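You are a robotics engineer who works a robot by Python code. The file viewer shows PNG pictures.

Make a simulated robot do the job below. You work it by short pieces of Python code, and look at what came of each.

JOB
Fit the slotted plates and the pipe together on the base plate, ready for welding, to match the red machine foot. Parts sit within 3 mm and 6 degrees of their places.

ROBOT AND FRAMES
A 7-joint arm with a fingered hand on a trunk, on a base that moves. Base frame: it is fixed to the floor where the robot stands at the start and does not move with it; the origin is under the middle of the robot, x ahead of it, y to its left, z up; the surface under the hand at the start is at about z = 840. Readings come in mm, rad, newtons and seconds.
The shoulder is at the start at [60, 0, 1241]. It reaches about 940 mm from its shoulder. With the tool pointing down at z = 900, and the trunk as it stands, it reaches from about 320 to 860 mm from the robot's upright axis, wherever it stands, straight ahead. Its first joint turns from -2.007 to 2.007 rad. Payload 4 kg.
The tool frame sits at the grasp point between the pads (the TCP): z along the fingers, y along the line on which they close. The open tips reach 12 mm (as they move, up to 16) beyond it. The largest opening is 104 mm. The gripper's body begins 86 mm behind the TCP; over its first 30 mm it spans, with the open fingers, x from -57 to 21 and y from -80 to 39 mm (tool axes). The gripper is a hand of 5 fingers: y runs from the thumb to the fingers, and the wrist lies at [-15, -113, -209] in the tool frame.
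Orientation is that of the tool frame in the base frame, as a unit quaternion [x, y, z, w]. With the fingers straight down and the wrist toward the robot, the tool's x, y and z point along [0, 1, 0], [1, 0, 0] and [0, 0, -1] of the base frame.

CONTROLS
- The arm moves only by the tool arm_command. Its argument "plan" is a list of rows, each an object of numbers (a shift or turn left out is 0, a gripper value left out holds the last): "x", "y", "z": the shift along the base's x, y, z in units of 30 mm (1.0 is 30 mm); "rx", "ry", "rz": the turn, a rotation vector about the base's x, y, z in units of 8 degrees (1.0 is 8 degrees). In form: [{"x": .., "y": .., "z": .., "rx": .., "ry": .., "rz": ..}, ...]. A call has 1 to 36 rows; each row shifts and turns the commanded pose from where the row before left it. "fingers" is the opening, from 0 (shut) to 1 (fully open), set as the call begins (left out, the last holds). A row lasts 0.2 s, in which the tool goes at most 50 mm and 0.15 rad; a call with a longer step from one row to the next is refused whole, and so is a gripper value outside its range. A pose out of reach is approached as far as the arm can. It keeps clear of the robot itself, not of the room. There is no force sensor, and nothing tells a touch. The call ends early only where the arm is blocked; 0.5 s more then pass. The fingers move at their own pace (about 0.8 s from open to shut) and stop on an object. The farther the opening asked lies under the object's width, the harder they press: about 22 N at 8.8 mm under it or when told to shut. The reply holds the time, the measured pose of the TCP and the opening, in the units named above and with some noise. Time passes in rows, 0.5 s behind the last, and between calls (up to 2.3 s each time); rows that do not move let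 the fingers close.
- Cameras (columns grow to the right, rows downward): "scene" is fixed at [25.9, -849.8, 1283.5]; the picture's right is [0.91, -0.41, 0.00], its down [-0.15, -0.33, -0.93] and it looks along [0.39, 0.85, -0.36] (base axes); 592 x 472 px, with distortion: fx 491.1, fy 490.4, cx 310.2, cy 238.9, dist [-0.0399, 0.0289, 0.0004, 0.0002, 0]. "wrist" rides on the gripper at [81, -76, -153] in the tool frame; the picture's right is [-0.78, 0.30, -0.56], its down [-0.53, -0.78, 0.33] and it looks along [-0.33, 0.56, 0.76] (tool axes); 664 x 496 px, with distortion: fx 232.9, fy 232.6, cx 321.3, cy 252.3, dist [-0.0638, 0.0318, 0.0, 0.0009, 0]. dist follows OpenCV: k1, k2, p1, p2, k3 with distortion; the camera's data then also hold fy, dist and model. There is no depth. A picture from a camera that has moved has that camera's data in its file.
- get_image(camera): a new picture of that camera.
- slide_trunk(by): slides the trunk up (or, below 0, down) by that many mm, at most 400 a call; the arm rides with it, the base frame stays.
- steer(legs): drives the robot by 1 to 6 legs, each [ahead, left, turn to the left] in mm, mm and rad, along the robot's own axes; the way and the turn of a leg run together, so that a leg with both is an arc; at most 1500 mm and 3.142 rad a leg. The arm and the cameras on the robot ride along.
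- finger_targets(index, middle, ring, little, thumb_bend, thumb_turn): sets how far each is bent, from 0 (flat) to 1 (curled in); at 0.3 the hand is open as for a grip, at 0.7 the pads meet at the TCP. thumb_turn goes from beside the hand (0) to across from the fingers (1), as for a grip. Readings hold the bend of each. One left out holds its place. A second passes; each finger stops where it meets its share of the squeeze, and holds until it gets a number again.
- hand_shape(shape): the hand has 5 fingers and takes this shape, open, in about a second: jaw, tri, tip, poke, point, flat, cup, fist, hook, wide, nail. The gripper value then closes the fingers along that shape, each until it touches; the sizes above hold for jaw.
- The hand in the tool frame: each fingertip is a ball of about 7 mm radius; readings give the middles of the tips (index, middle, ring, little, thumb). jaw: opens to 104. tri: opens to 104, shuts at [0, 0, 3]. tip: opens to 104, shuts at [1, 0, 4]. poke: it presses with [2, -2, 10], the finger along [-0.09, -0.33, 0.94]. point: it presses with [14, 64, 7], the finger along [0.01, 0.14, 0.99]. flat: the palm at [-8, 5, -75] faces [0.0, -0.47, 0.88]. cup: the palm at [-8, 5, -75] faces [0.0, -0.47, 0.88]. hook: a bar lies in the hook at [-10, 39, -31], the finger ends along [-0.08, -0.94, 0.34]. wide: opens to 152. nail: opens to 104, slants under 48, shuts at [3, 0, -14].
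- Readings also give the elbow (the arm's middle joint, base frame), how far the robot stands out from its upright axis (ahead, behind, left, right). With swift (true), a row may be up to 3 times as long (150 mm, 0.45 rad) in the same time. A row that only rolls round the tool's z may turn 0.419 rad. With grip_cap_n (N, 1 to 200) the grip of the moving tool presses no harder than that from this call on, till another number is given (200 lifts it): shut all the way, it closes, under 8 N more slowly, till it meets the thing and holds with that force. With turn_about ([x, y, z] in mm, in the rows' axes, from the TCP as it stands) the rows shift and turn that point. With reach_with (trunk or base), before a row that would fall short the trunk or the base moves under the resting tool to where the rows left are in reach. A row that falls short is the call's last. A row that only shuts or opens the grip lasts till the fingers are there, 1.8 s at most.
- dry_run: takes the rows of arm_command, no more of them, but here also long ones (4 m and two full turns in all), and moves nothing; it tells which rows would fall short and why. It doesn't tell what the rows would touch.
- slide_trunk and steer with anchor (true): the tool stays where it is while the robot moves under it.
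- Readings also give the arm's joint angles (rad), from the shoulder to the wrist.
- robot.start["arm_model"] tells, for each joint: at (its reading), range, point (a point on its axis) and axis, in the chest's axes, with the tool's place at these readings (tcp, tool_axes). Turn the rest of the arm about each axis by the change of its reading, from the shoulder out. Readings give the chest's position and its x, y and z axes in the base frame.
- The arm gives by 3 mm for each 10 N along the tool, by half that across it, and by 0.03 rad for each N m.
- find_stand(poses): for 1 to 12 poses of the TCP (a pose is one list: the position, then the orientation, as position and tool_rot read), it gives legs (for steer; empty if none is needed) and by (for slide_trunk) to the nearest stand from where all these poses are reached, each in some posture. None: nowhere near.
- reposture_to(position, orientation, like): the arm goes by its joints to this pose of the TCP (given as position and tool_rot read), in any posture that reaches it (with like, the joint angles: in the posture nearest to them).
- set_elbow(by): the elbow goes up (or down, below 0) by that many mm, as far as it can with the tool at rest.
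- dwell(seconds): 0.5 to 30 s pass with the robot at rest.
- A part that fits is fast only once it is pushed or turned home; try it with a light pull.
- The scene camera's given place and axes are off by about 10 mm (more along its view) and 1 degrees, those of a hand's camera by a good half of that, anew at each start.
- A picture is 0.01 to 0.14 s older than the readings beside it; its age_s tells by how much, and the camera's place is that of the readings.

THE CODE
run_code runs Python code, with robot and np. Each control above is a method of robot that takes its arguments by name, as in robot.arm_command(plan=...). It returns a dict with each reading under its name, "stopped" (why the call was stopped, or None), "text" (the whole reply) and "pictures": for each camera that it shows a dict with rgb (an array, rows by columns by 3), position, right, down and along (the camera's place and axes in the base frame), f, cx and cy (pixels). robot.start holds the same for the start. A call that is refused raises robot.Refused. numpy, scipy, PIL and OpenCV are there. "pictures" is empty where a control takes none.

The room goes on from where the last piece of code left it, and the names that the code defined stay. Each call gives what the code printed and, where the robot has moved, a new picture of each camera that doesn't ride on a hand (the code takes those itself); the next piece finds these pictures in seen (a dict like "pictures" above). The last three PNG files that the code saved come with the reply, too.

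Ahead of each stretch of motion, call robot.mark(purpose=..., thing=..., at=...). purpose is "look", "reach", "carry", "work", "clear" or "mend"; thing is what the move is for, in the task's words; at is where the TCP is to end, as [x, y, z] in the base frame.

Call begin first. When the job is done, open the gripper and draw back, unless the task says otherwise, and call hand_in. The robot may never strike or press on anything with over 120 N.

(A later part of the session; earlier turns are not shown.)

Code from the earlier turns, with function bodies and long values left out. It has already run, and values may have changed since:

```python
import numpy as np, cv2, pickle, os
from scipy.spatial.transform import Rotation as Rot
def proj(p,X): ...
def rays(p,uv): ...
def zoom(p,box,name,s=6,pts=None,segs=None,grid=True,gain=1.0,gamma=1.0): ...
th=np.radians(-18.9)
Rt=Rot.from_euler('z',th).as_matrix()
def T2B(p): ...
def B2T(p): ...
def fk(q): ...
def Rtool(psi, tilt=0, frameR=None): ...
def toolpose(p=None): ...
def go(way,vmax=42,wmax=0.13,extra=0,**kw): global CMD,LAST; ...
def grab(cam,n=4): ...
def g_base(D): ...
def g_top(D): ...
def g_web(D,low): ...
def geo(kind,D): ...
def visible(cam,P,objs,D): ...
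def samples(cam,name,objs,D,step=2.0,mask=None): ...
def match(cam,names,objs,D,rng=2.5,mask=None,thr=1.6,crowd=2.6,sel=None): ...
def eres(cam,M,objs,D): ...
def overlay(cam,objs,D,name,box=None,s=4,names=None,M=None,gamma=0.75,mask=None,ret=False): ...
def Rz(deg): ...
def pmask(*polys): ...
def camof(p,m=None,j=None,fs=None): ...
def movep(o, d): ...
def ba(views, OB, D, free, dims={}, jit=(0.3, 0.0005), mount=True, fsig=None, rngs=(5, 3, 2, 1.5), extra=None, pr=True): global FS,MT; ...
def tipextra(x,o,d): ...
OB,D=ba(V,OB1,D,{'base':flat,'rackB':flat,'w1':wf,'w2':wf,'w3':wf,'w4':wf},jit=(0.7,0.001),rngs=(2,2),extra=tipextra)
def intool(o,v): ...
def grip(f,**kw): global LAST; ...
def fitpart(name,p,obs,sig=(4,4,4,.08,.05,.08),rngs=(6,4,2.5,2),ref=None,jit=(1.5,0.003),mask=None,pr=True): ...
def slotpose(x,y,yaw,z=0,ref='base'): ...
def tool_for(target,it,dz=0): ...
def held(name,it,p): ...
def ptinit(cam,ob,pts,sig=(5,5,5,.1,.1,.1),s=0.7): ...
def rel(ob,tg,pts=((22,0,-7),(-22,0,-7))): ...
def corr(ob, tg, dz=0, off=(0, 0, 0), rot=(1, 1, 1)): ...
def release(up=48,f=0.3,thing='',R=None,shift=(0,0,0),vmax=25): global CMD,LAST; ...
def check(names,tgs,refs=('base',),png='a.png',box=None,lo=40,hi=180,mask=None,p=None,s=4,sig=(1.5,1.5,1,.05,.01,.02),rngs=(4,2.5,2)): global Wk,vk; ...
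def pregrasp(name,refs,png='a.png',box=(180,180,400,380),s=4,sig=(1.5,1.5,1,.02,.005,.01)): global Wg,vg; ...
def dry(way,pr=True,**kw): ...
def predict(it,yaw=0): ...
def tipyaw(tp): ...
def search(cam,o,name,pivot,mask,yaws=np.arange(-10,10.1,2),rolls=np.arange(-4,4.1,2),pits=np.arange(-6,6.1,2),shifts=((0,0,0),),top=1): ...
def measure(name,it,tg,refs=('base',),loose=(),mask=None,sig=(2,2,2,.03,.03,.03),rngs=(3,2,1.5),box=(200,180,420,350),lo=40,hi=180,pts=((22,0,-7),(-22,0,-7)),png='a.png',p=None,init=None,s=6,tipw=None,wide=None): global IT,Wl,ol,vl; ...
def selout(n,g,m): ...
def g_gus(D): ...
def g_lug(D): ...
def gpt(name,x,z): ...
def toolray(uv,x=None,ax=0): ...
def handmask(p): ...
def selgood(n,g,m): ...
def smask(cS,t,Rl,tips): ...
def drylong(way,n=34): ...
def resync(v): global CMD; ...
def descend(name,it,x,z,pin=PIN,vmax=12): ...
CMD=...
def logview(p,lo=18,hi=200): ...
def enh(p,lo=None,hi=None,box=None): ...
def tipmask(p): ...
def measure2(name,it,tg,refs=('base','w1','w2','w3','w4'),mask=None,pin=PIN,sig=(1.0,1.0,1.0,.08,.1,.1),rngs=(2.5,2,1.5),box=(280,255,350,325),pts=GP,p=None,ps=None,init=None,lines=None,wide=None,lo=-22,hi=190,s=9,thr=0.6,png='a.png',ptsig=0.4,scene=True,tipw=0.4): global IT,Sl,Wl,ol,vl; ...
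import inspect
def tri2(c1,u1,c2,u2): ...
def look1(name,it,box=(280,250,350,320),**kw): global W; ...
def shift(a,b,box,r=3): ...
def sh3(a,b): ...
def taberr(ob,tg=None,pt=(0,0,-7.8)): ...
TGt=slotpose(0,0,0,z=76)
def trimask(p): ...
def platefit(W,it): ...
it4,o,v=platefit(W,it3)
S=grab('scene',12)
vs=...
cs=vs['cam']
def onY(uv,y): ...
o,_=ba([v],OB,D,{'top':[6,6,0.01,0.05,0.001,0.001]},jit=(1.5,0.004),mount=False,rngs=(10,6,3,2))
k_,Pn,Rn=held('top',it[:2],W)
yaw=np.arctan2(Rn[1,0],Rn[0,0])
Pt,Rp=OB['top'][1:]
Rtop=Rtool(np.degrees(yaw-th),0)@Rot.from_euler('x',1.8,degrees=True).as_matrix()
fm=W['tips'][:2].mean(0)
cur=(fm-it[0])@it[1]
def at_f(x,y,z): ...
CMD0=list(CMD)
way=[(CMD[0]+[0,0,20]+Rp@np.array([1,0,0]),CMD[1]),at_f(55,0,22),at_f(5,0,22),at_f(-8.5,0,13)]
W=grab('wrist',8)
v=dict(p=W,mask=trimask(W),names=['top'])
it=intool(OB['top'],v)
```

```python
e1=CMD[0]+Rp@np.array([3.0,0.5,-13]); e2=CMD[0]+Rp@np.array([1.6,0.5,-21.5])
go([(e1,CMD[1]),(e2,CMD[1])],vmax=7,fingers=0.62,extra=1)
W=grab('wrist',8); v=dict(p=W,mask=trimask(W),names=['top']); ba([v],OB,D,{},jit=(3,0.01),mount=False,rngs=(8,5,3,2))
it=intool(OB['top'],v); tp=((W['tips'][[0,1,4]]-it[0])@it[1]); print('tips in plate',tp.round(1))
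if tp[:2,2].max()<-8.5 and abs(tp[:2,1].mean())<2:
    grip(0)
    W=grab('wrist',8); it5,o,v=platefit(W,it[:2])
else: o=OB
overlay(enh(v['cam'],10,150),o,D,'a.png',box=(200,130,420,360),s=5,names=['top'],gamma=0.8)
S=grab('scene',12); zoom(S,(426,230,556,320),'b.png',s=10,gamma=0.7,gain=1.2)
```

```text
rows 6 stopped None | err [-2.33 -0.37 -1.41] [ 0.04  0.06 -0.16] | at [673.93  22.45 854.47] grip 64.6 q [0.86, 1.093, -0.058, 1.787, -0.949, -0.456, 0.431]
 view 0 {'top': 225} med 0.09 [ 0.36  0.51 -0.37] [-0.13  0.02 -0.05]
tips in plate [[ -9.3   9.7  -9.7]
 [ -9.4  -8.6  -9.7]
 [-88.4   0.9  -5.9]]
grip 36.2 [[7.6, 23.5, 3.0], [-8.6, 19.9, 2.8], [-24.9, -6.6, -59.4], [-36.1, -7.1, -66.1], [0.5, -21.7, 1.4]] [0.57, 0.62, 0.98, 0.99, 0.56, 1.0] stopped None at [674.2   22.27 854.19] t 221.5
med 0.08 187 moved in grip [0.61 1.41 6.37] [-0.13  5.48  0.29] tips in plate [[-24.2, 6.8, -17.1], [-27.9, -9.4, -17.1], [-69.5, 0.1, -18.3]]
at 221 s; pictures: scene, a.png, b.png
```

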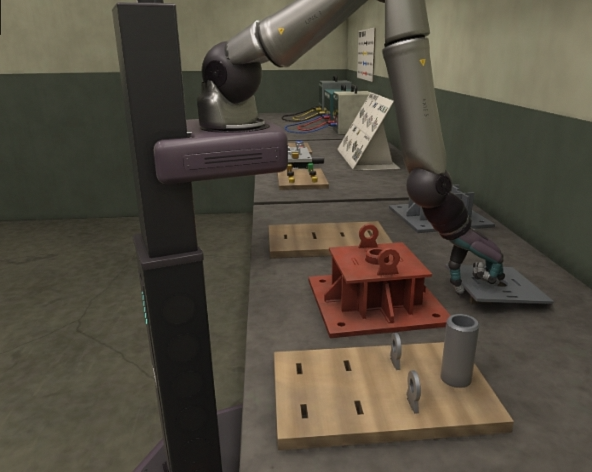

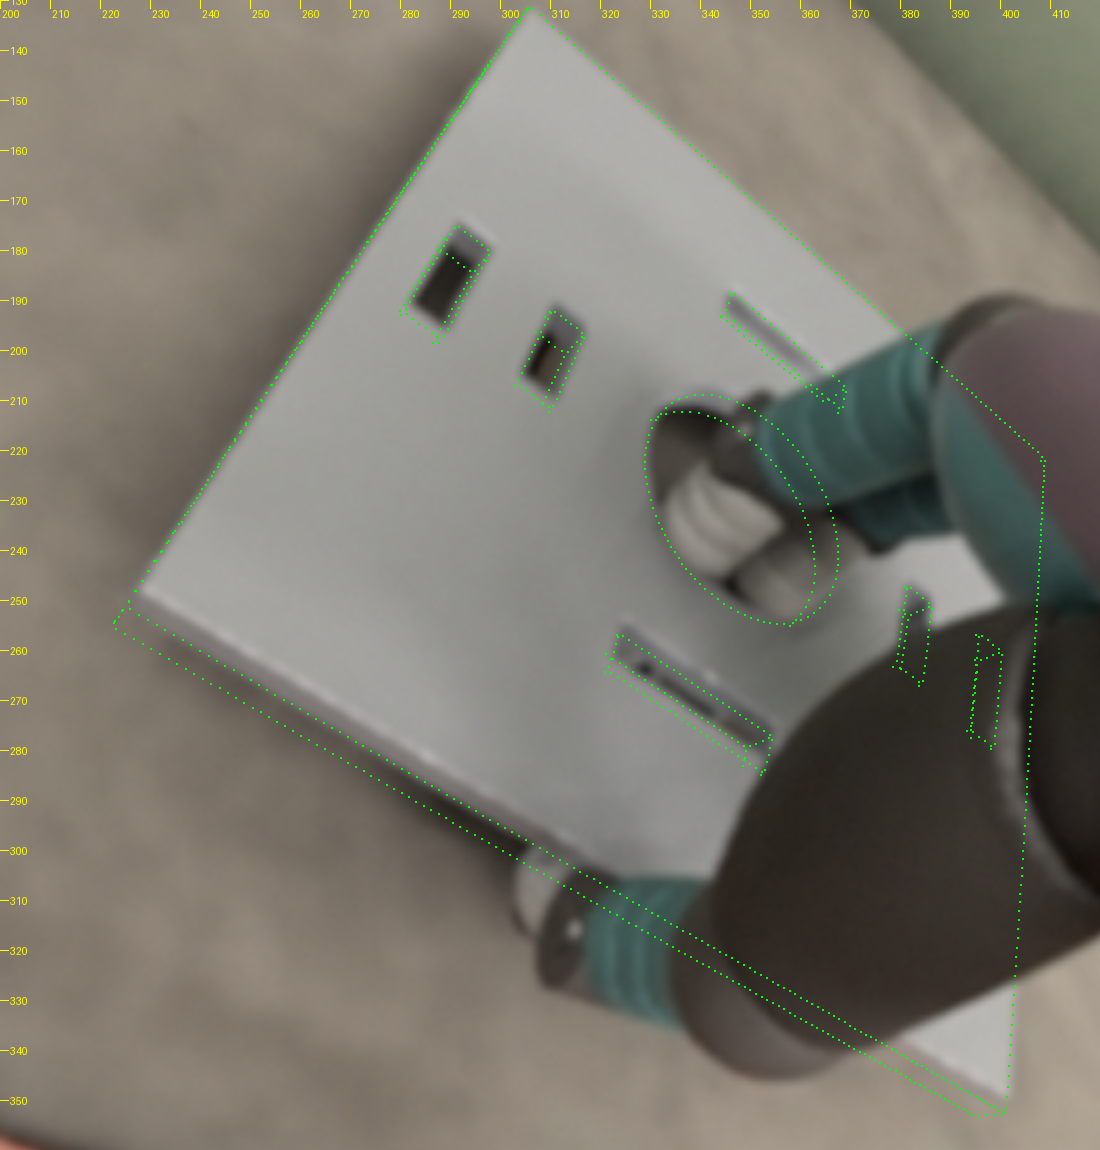

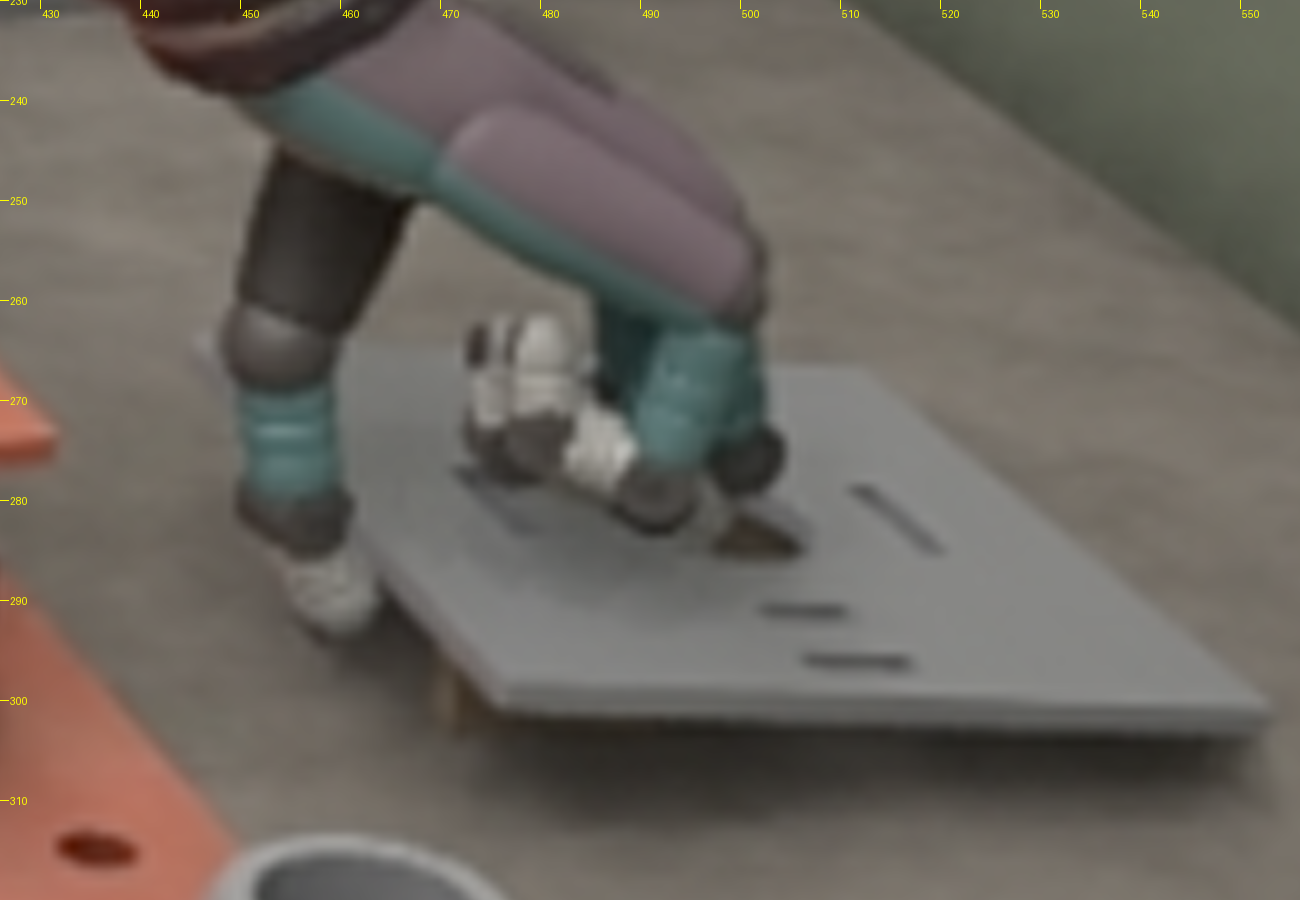

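```python
def pert(it,dp=(0,0,0),r=(0,0,0)): return (it[0]+it[1]@np.array(dp,float),it[1]@Rot.from_rotvec(np.radians(r)).as_matrix())
def platefit2(W,it,starts=(((0,0,0),(0,0,0)),),rngs=(5,3,2,1.5)):
    best=None
    for dp,r in starts:
        i1=pert(it,dp,r); o=dict(OB); o['top']=held('top',i1,W); v=dict(p=W,mask=trimask(W),names=['top']); ba([v],o,D,{},jit=(6,0.05),mount=False,rngs=rngs,pr=False)
        e=np.abs(eres(v['cam'],v['M'],o,D)); sc=(e<0.4).sum()
        if best is None or sc>best[0]: best=(sc,len(e),intool(o['top'],v)[:2],o,v)
    sc,n,i2,o,v=best
    hp=held('top',i2,W)
    print('inl',sc,n,'moved in grip',((i2[0]-it[0])@it[1]).round(2),(np.degrees(Rot.from_matrix(it[1].T@i2[1]).as_rotvec())).round(2),'tips in plate',((W['tips'][[0,1,4]]-i2[0])@i2[1]).round(1).tolist(),'| world',B2T(hp[1]).round(1),np.degrees(Rot.from_matrix(Rt.T@hp[2]).as_rotvec()).round(2))
    return i2,o,v
ST=[((dx,0,dz),(0,p_,0)) for dx in (0,3) for dz in (0,-2) for p_ in (0,-1.5)]
it5,o,v=platefit2(W,it5,ST)
robot.mark(purpose='carry',thing='top plate',at=(TGt[0]+TGt[1]@np.array([-48,0,-12])).round().tolist())
go([(CMD[0]+[0,0,10],CMD[1])],vmax=3,extra=1)
W=grab('wrist',8); it6,o,v=platefit2(W,it5,[((0,0,0),(0,p_,0)) for p_ in (0,2,4,6)],rngs=(8,5,3,2,1.5))
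overlay(enh(v['cam'],10,150),o,D,'a.png',box=(200,130,420,360),s=5,names=['top'],gamma=0.8)
S=grab('scene',12); zoom(S,(426,230,556,320),'b.png',s=10,gamma=0.7,gain=1.2)
```

```text
inl 184 192 moved in grip [ 2.07  0.02 -0.35] [0.24 0.77 0.01] tips in plate [[-26.0, 6.7, -17.1], [-29.8, -9.5, -17.1], [-71.3, 0.0, -18.9]] | world [725.3  24.4 864.7] [0.23 6.07 1.73]
rows 6 stopped None | err [-3.04 -0.93 -2.27] [ 0.08  0.68 -0.27] | at [673.22  21.89 863.61] grip 34.0 q [0.869, 1.066, -0.045, 1.799, -0.977, -0.431, 0.456]
inl 175 187 moved in grip [ 0.23  1.   -2.95] [0.06 4.75 1.5 ] tips in plate [[-24.4, 6.3, -18.0], [-28.8, -8.4, -16.4], [-67.4, -0.8, -21.1]] | world [724.3  25.1 870.5] [ 0.3  11.61  3.24]
at 223 s; pictures: scene, a.png, b.png
```

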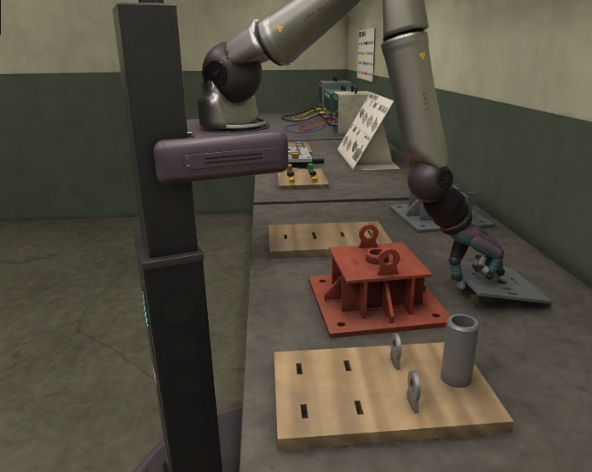

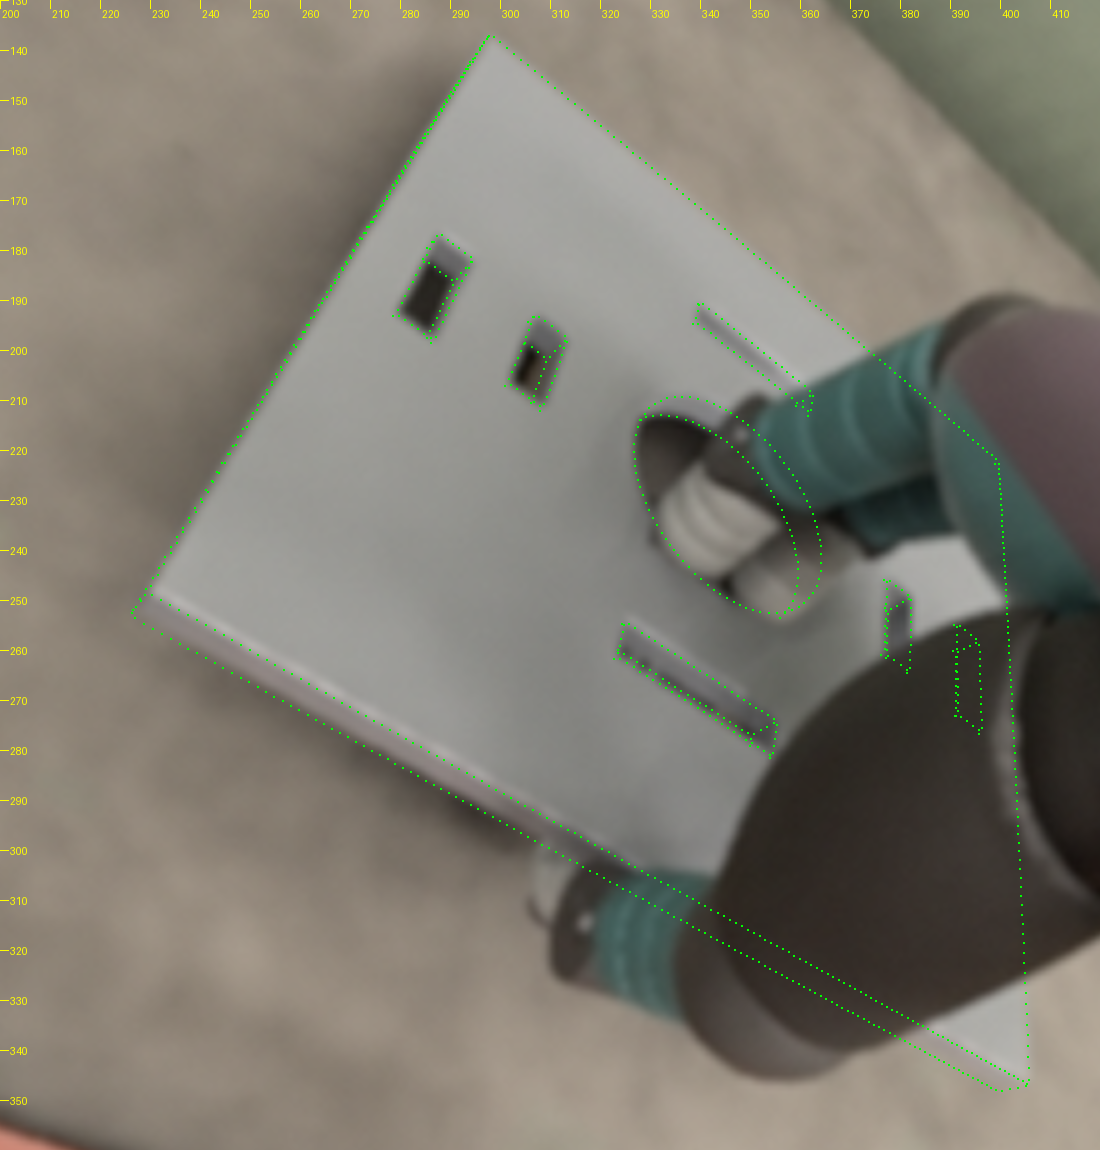

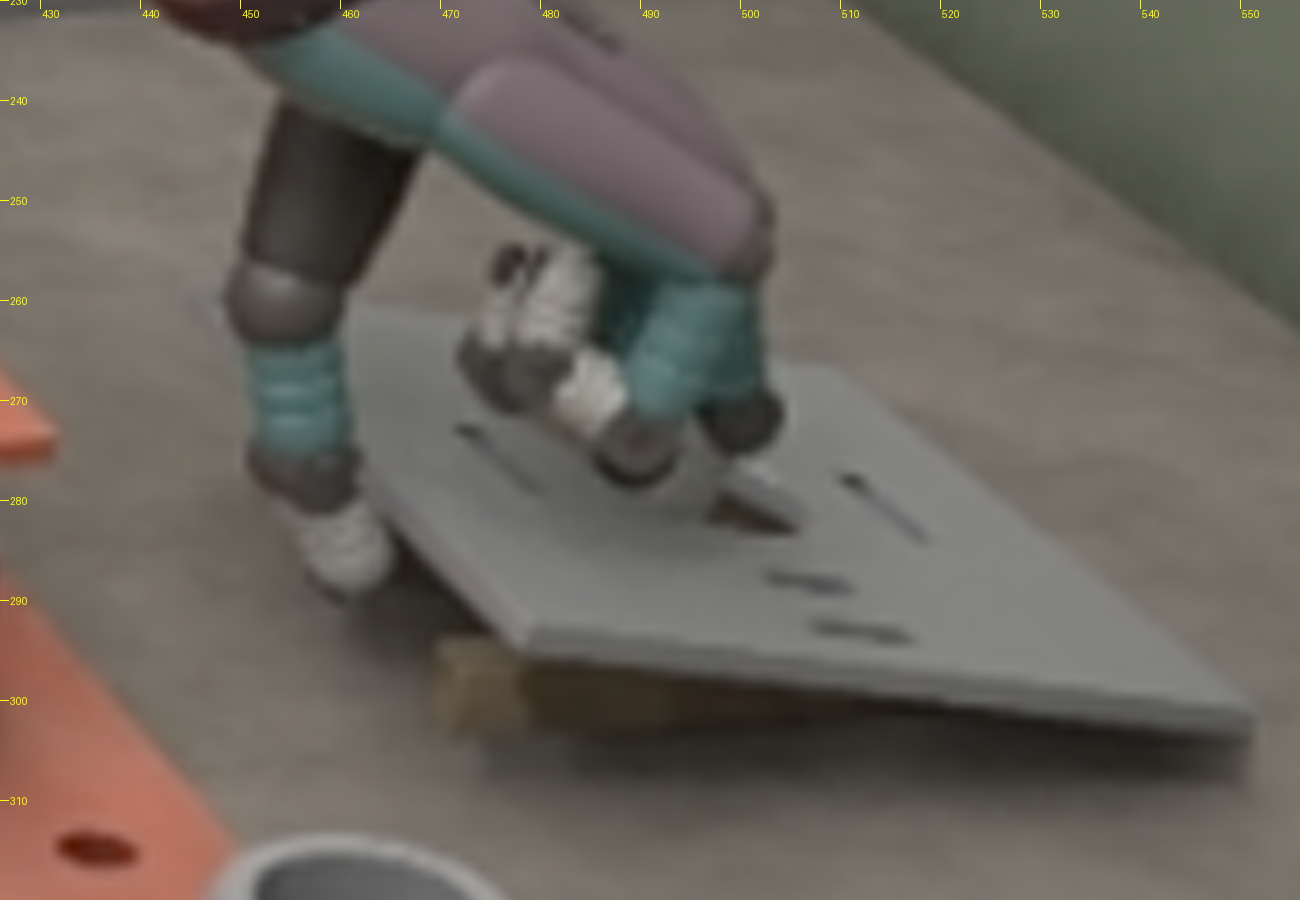

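```python
e=CMD[0]+[0,0,-11.3]
robot.mark(purpose='mend',thing='top plate',at=e.round().tolist())
go([(e,CMD[1])],vmax=4)
LAST=robot.finger_targets(index=0.45,middle=0.45,thumb_bend=0.38)
print(LAST['fingertips'],LAST['bend'],LAST['grip_width'],LAST['stopped'])
W=grab('wrist',8); i0=intool(OB['top'],v)[:2]
t_,R_=toolpose(W); i0=((OB['top'][1]-t_)@R_,R_.T@OB['top'][2])
it7,o,v=platefit2(W,i0,[((dx,0,0),(0,0,yw)) for dx in (-4,0,4) for yw in (0,2.5)],rngs=(8,5,3,2,1.5))
overlay(enh(v['cam'],10,150),o,D,'a.png',box=(200,130,420,380),s=4,names=['top'],gamma=0.8)
S=grab('scene',12); zoom(S,(426,230,556,320),'b.png',s=10,gamma=0.7,gain=1.2)
```

```text
rows 5 stopped None | err [-0.71 -0.95 -1.42] [-0.03 -0.41 -0.04] | at [675.55  21.86 853.15] grip 34.4 q [0.86, 1.1, -0.059, 1.785, -0.941, -0.469, 0.421]
[[7.3, 39.6, 4.2], [-10.1, 40.6, 3.6], [-25.7, -4.5, -66.5], [-37.2, -4.9, -70.8], [-5.9, -47.7, 3.2]] [0.45, 0.45, 1.0, 1.0, 0.38, 1.0] 72.9 None
inl 216 243 moved in grip [1.39 1.1  1.82] [ 0.01 -0.02  2.48] tips in plate [[-9.8, 5.8, -11.2], [-9.6, -11.6, -10.7], [-97.5, -3.3, -7.4]] | world [724.1  24.4 860.6] [ 0.01 -0.02  3.97]
at 226 s; pictures: scene, a.png, b.png
```

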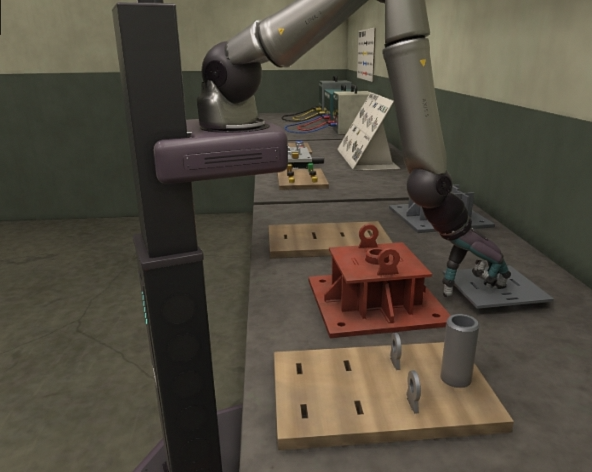

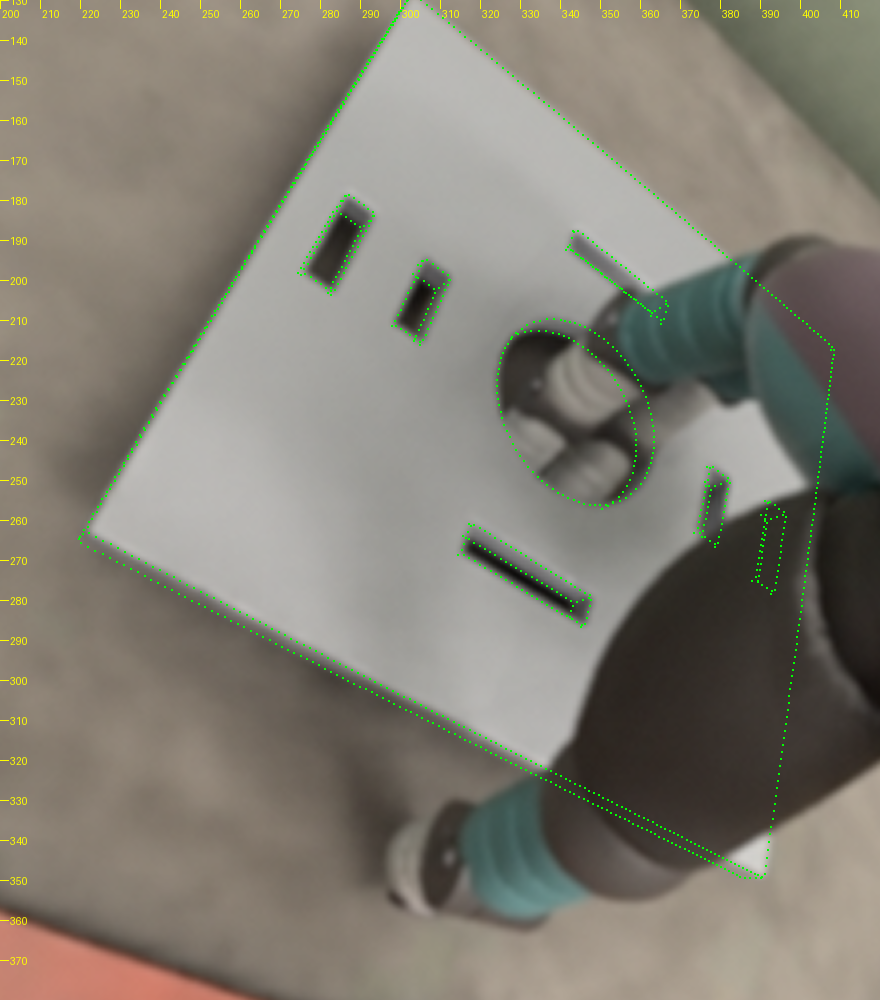

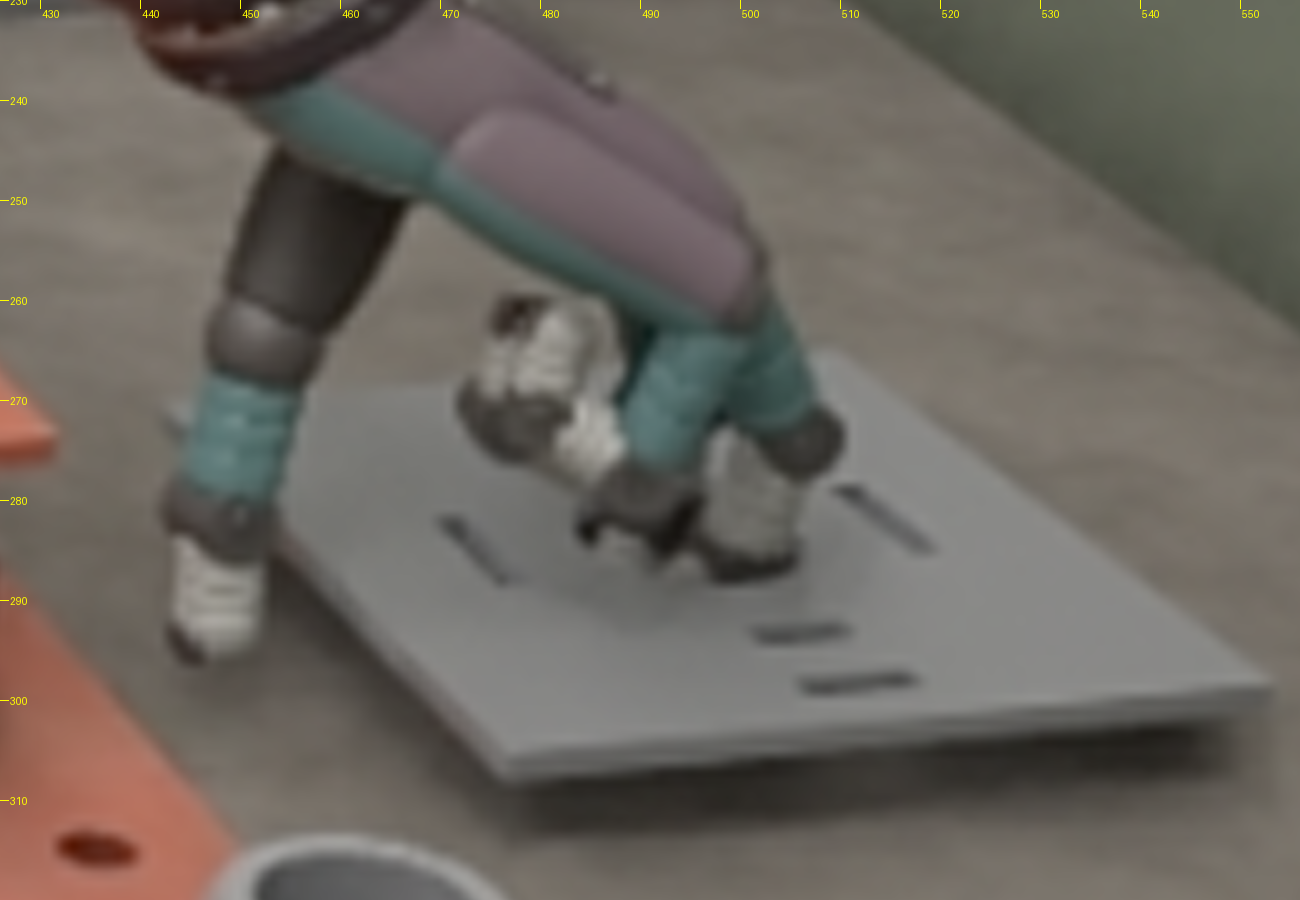

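```python
robot.mark(purpose='reach',thing='top plate',at=CMD[0].round().tolist())
LAST=robot.finger_targets(index=0.85,middle=0.85)
print(LAST['fingertips'],LAST['bend'],LAST['grip_width'],LAST['stopped'])
W=grab('wrist',8)
it8,o,v=platefit2(W,it7,[((dx,0,dz),(0,p_,0)) for dx in (-6,-12,-17) for dz,p_ in ((0,0),(6,-5),(6,0),(6,5))],rngs=(8,5,3,2,1.5))
overlay(enh(v['cam'],10,150),o,D,'a.png',box=(200,130,420,380),s=4,names=['top'],gamma=0.8)
S=grab('scene',12); zoom(S,(426,230,556,320),'b.png',s=10,gamma=0.7,gain=1.2)
```

```text
[[6.0, 6.5, -0.4], [-11.7, 10.3, -1.7], [-25.7, -4.5, -66.5], [-37.2, -4.9, -70.8], [-6.2, -52.3, 1.5]] [0.72, 0.71, 1.0, 1.0, 0.39, 1.0] 45.9 None
inl 188 199 moved in grip [-19.99  -0.7    3.98] [-0.06  0.4  -2.  ] tips in plate [[-22.9, 6.0, -9.7], [-19.3, -11.8, -8.5], [-81.9, -5.6, -10.1]] | world [702.2  21.9 860. ] [0.02 0.69 1.87]
at 227 s; pictures: scene, a.png, b.png
```

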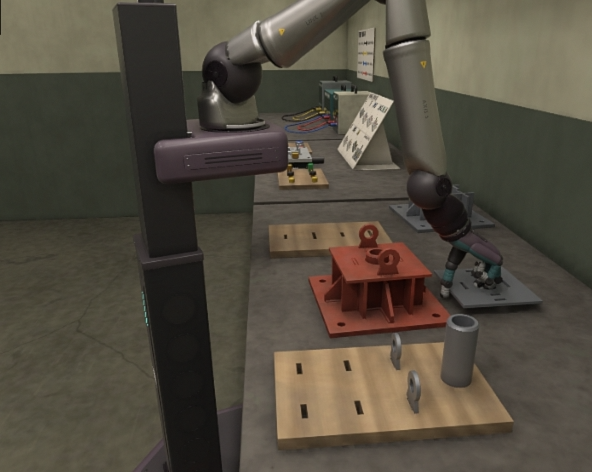

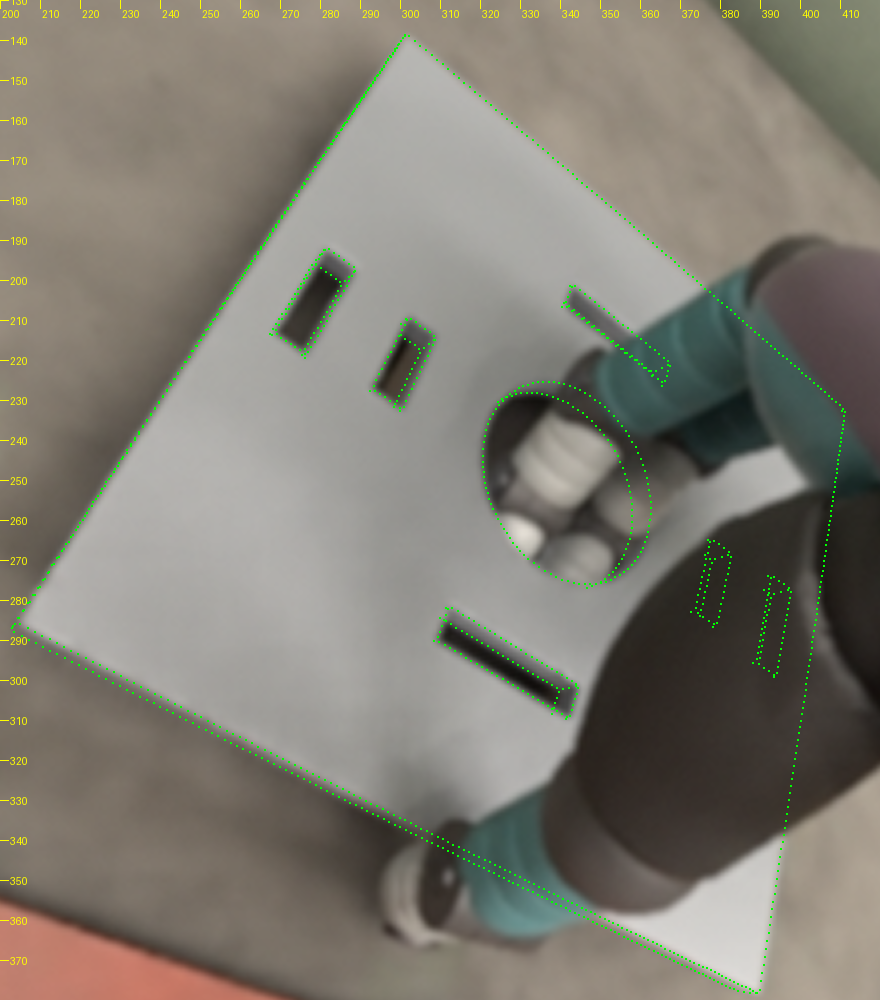

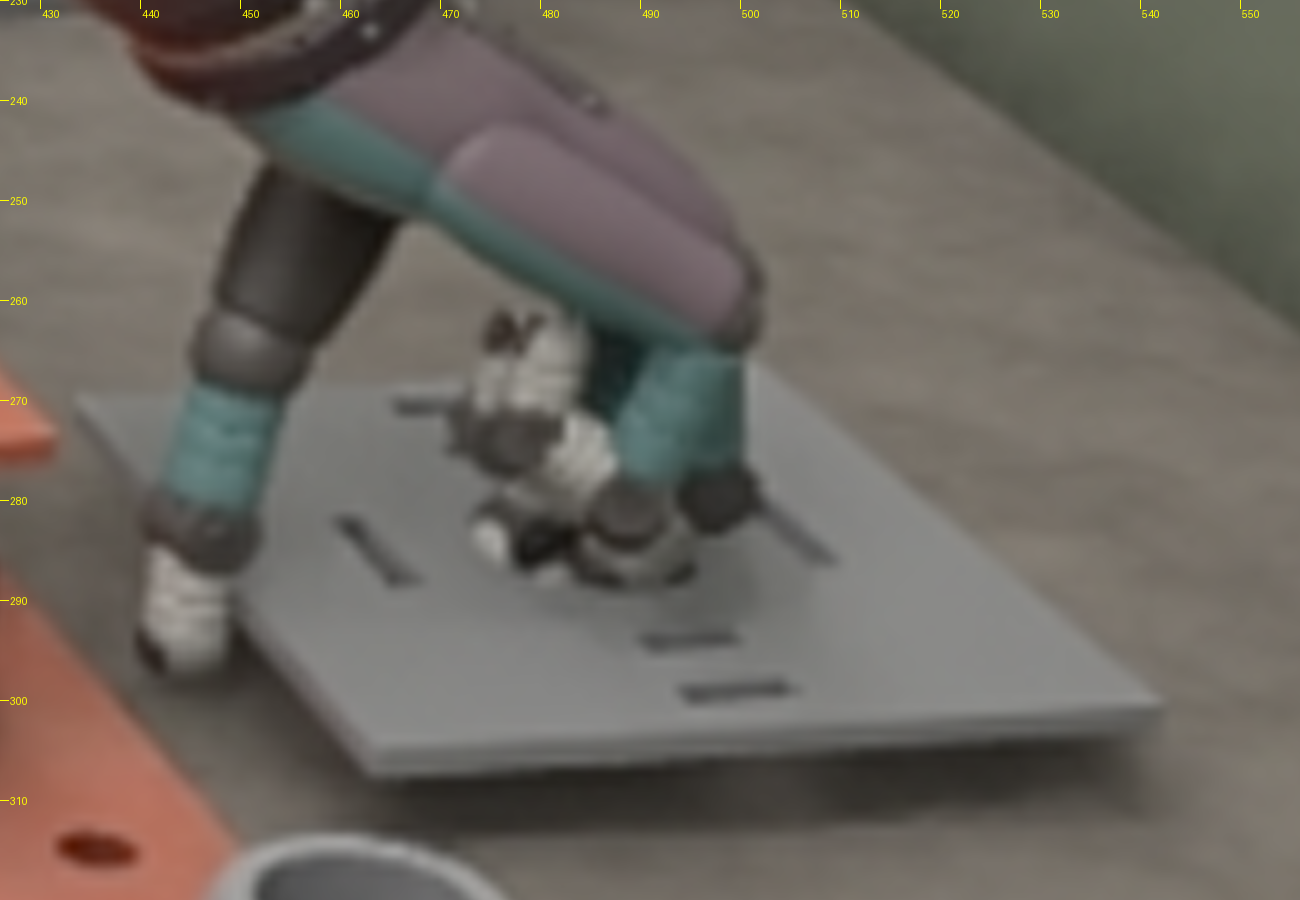

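```python
print(B2T(toolpose()[0]),B2T(CMD[0]))
robot.mark(purpose='carry',thing='top plate',at=(TGt[0]+TGt[1]@np.array([-29,0,-8])).round().tolist())
go([(CMD[0]+[0,0,12],CMD[1])],vmax=3,extra=2)
print(LAST['fingertips'],LAST['bend'])
W=grab('wrist',8); it9,o,v=platefit2(W,it8,[((0,0,0),(0,p_,0)) for p_ in (0,2,4,6)],rngs=(8,5,3,2,1.5))
overlay(enh(v['cam'],10,150),o,D,'a.png',box=(190,130,420,390),s=4,names=['top'],gamma=0.8)
S=grab('scene',12); zoom(S,(426,230,556,320),'b.png',s=10,gamma=0.7,gain=1.2)
```

```text
[672.65  20.94 850.47] [676.26  22.82 854.58]
rows 8 stopped None | err [-0.96 -2.32  0.39] [-0.    0.18 -0.16] | at [675.3   20.49 866.97] grip 45.0 q [0.867, 1.059, -0.047, 1.805, -0.972, -0.44, 0.449]
[[6.0, 6.5, -0.4], [-12.7, 6.5, -2.9], [-25.7, -4.5, -66.5], [-37.2, -4.9, -70.8], [-2.0, -53.4, 2.7]] [0.72, 0.72, 1.0, 1.0, 0.39, 1.0]
inl 193 206 moved in grip [-0.54 -1.72  1.01] [-4.28  0.34 -3.78] tips in plate [[-22.8, 7.0, -10.3], [-21.7, -11.8, -9.2], [-82.2, -4.2, -12.9]] | world [704.4  19.7 877.7] [-4.32  0.75 -1.79]
at 229 s; pictures: scene, a.png, b.png
```

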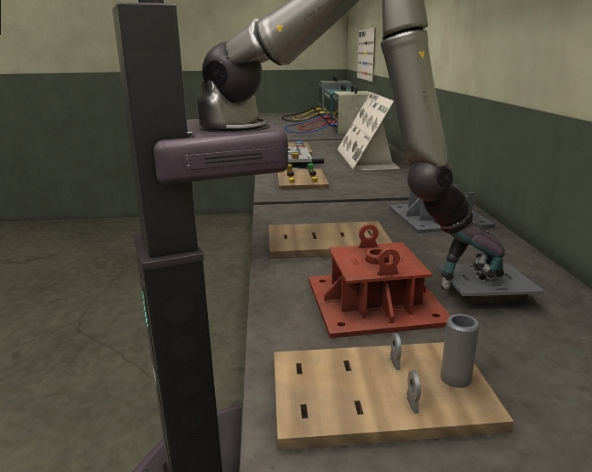

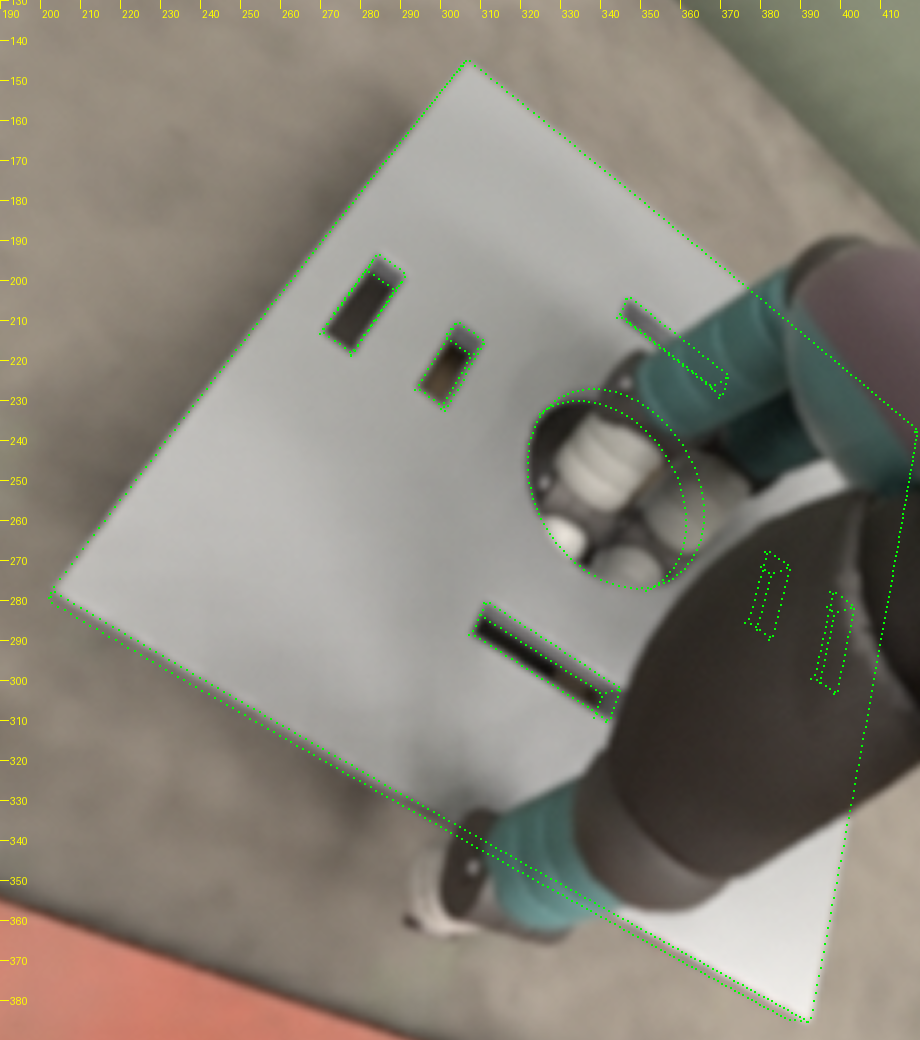

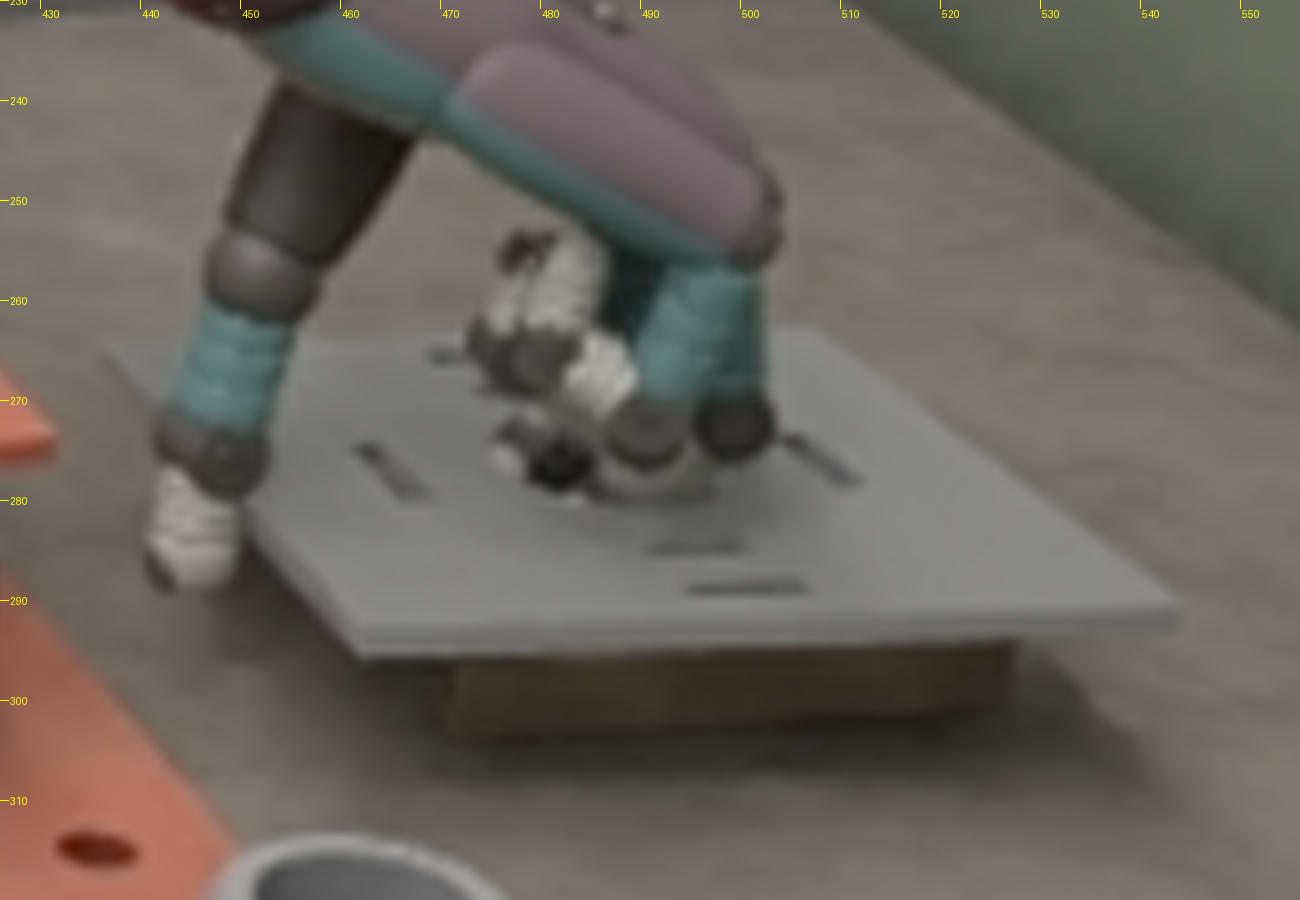

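```python
ob=held('top',it9,W)
lev=(ob[1]*[1,1,0]+[0,0,ob[1][2]+6],Rot.from_euler('z',th+np.radians(0.5)).as_matrix())
w=corr(ob,lev); print(B2T(w[0]))
go([w],vmax=4,wmax=0.02,extra=2)
print(LAST['fingertips'],LAST['bend'])
W=grab('wrist',8); it10,o,v=platefit2(W,it9,[((0,0,0),(r_,0,0)) for r_ in (0,-2,2)],rngs=(8,5,3,2,1.5))
overlay(enh(v['cam'],10,150),o,D,'a.png',box=(280,200,400,380),s=6,names=['top'],gamma=0.8)
S=grab('scene',12); zoom(S,(426,230,556,320),'b.png',s=10,gamma=0.7,gain=1.2)
```

```text
[676.28  22.53 872.44]
rows 8 stopped None | err [-2.93  0.11 -2.76] [ 0.27  0.2  -0.03] | at [673.35  22.64 869.68] grip 45.1 q [0.979, 1.065, 0.03, 1.77, -1.237, -0.445, 0.623]
[[6.0, 6.5, -0.4], [-12.7, 6.5, -2.9], [-25.7, -4.5, -66.5], [-37.2, -4.9, -70.8], [-2.0, -53.4, 2.7]] [0.72, 0.72, 1.0, 1.0, 0.39, 1.0]
inl 191 203 moved in grip [ 0.25 -0.17 -0.25] [-0.42 -0.17 -0.37] tips in plate [[-23.1, 7.1, -9.9], [-21.9, -11.7, -9.0], [-82.5, -4.4, -12.4]] | world [702.6  22.1 880.4] [-0.14 -0.16  0.23]
at 231 s; pictures: scene, a.png, b.png
```

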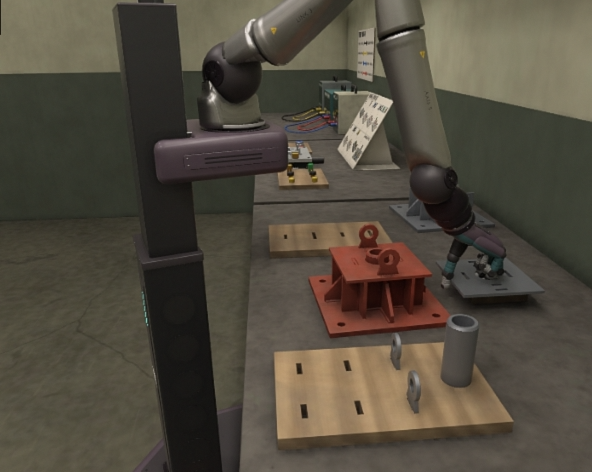

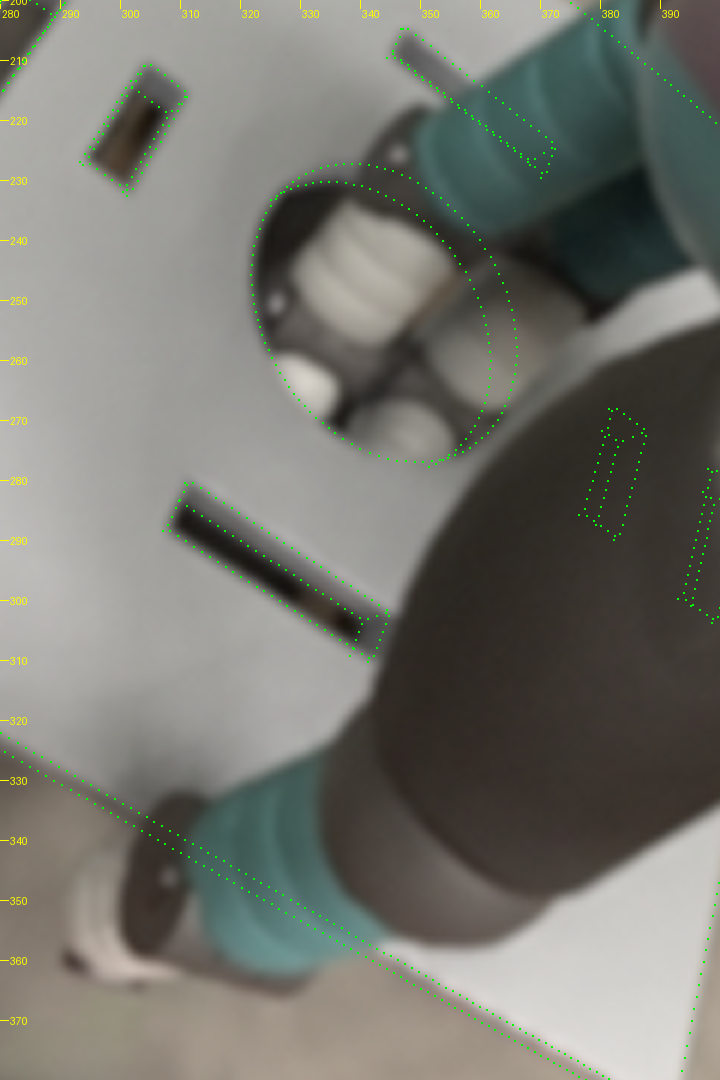

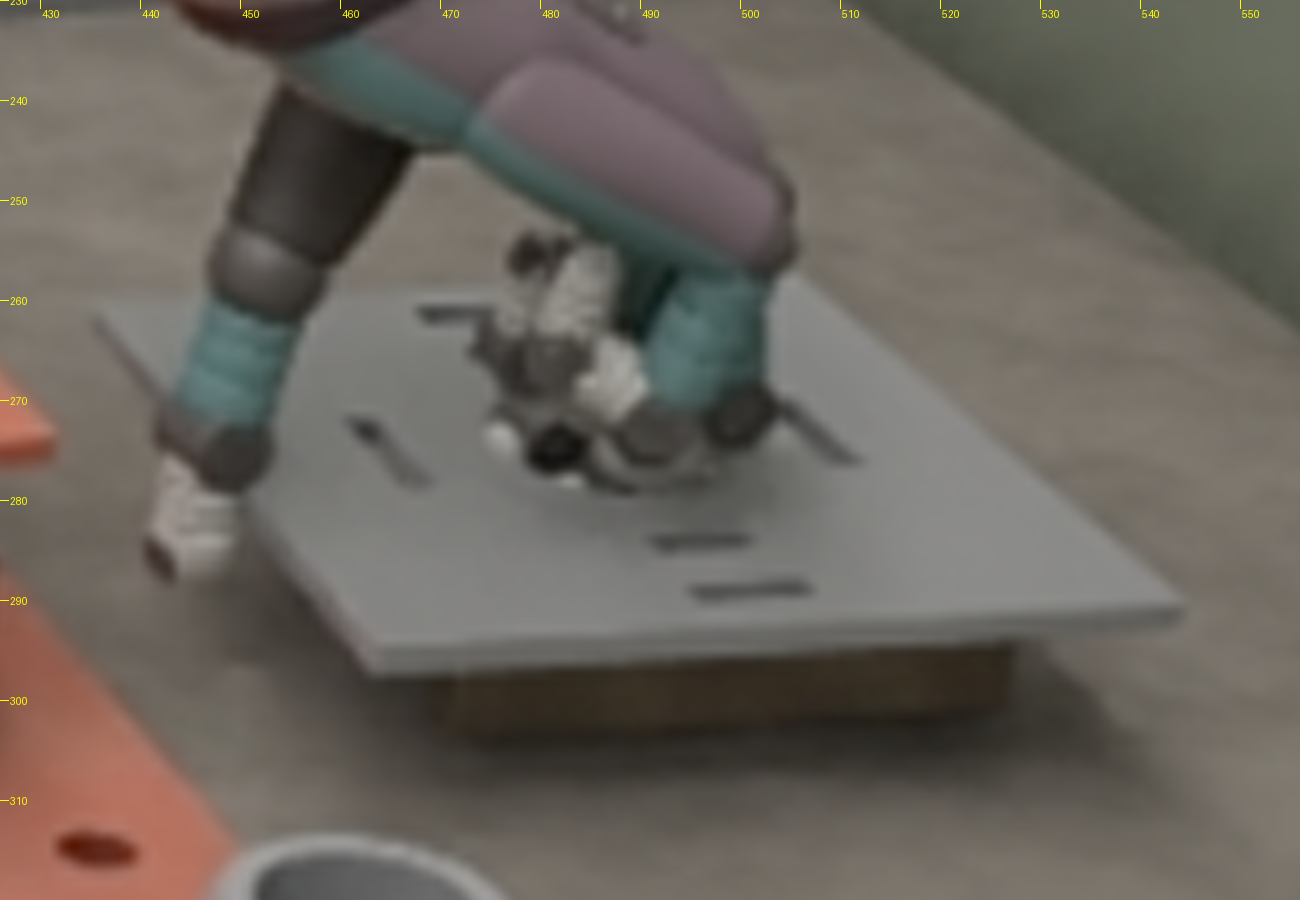

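```python
TG=TGt; IT=it10
def pl_way(u,v,z,yaw): return corr(obp,(T2B(np.array([u,v,z],float)),Rot.from_euler('z',th+np.radians(yaw)).as_matrix()))
t_,R_=toolpose(W); obp=held('top',it10,W); obp=(obp[0],obp[1]+T2B(np.array([0.7,-0.8,1.2])),obp[2])
ctr=B2T(TG[0]); print(ctr)
way=[pl_way(712,90,897,1),pl_way(755,290,955,4),pl_way(ctr[0]-1,ctr[1]-22,958,5.8),pl_way(ctr[0],ctr[1],ctr[2]+16,5.9)]
if dry(way,vmax=26): go(way,vmax=26,extra=2)
print(LAST['fingertips'],LAST['bend'])
W=grab('wrist',12); S=grab('scene',24)
it11,o,v=platefit2(W,it10,[((0,0,0),(r_,0,0)) for r_ in (0,-2,2)],rngs=(6,4,3,2,1.5))
overlay(enh(v['cam'],10,150),o,D,'a.png',box=(120,100,440,440),s=3,names=['top'],gamma=0.8)
zoom(S,(385,150,500,235),'b.png',s=10,gamma=0.7,gain=1.2)
```

```text
[774.72 491.01 922.76]
21 every row is in reach
rows 23 stopped None | err [-2.24  0.13 -2.16] [ 0.08  0.14 -0.05] | at [745.46 489.75 927.49] grip 44.8 q [-0.316, 0.984, -0.22, 1.655, -0.059, -0.096, 0.504]
[[6.0, 6.5, -0.4], [-12.7, 6.5, -2.9], [-25.7, -4.5, -66.5], [-37.2, -4.9, -70.8], [-2.0, -53.4, 2.7]] [0.72, 0.72, 1.0, 1.0, 0.4, 1.0]
inl 159 189 moved in grip [ 0.47 -0.05 -0.07] [-0.67  0.4   0.3 ] tips in plate [[-23.5, 7.4, -9.9], [-22.4, -11.5, -9.2], [-82.9, -3.8, -13.0]] | world [775.1 492.1 938.1] [-0.87  0.3   6.19]
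at 236 s; pictures: scene, a.png, b.png
```

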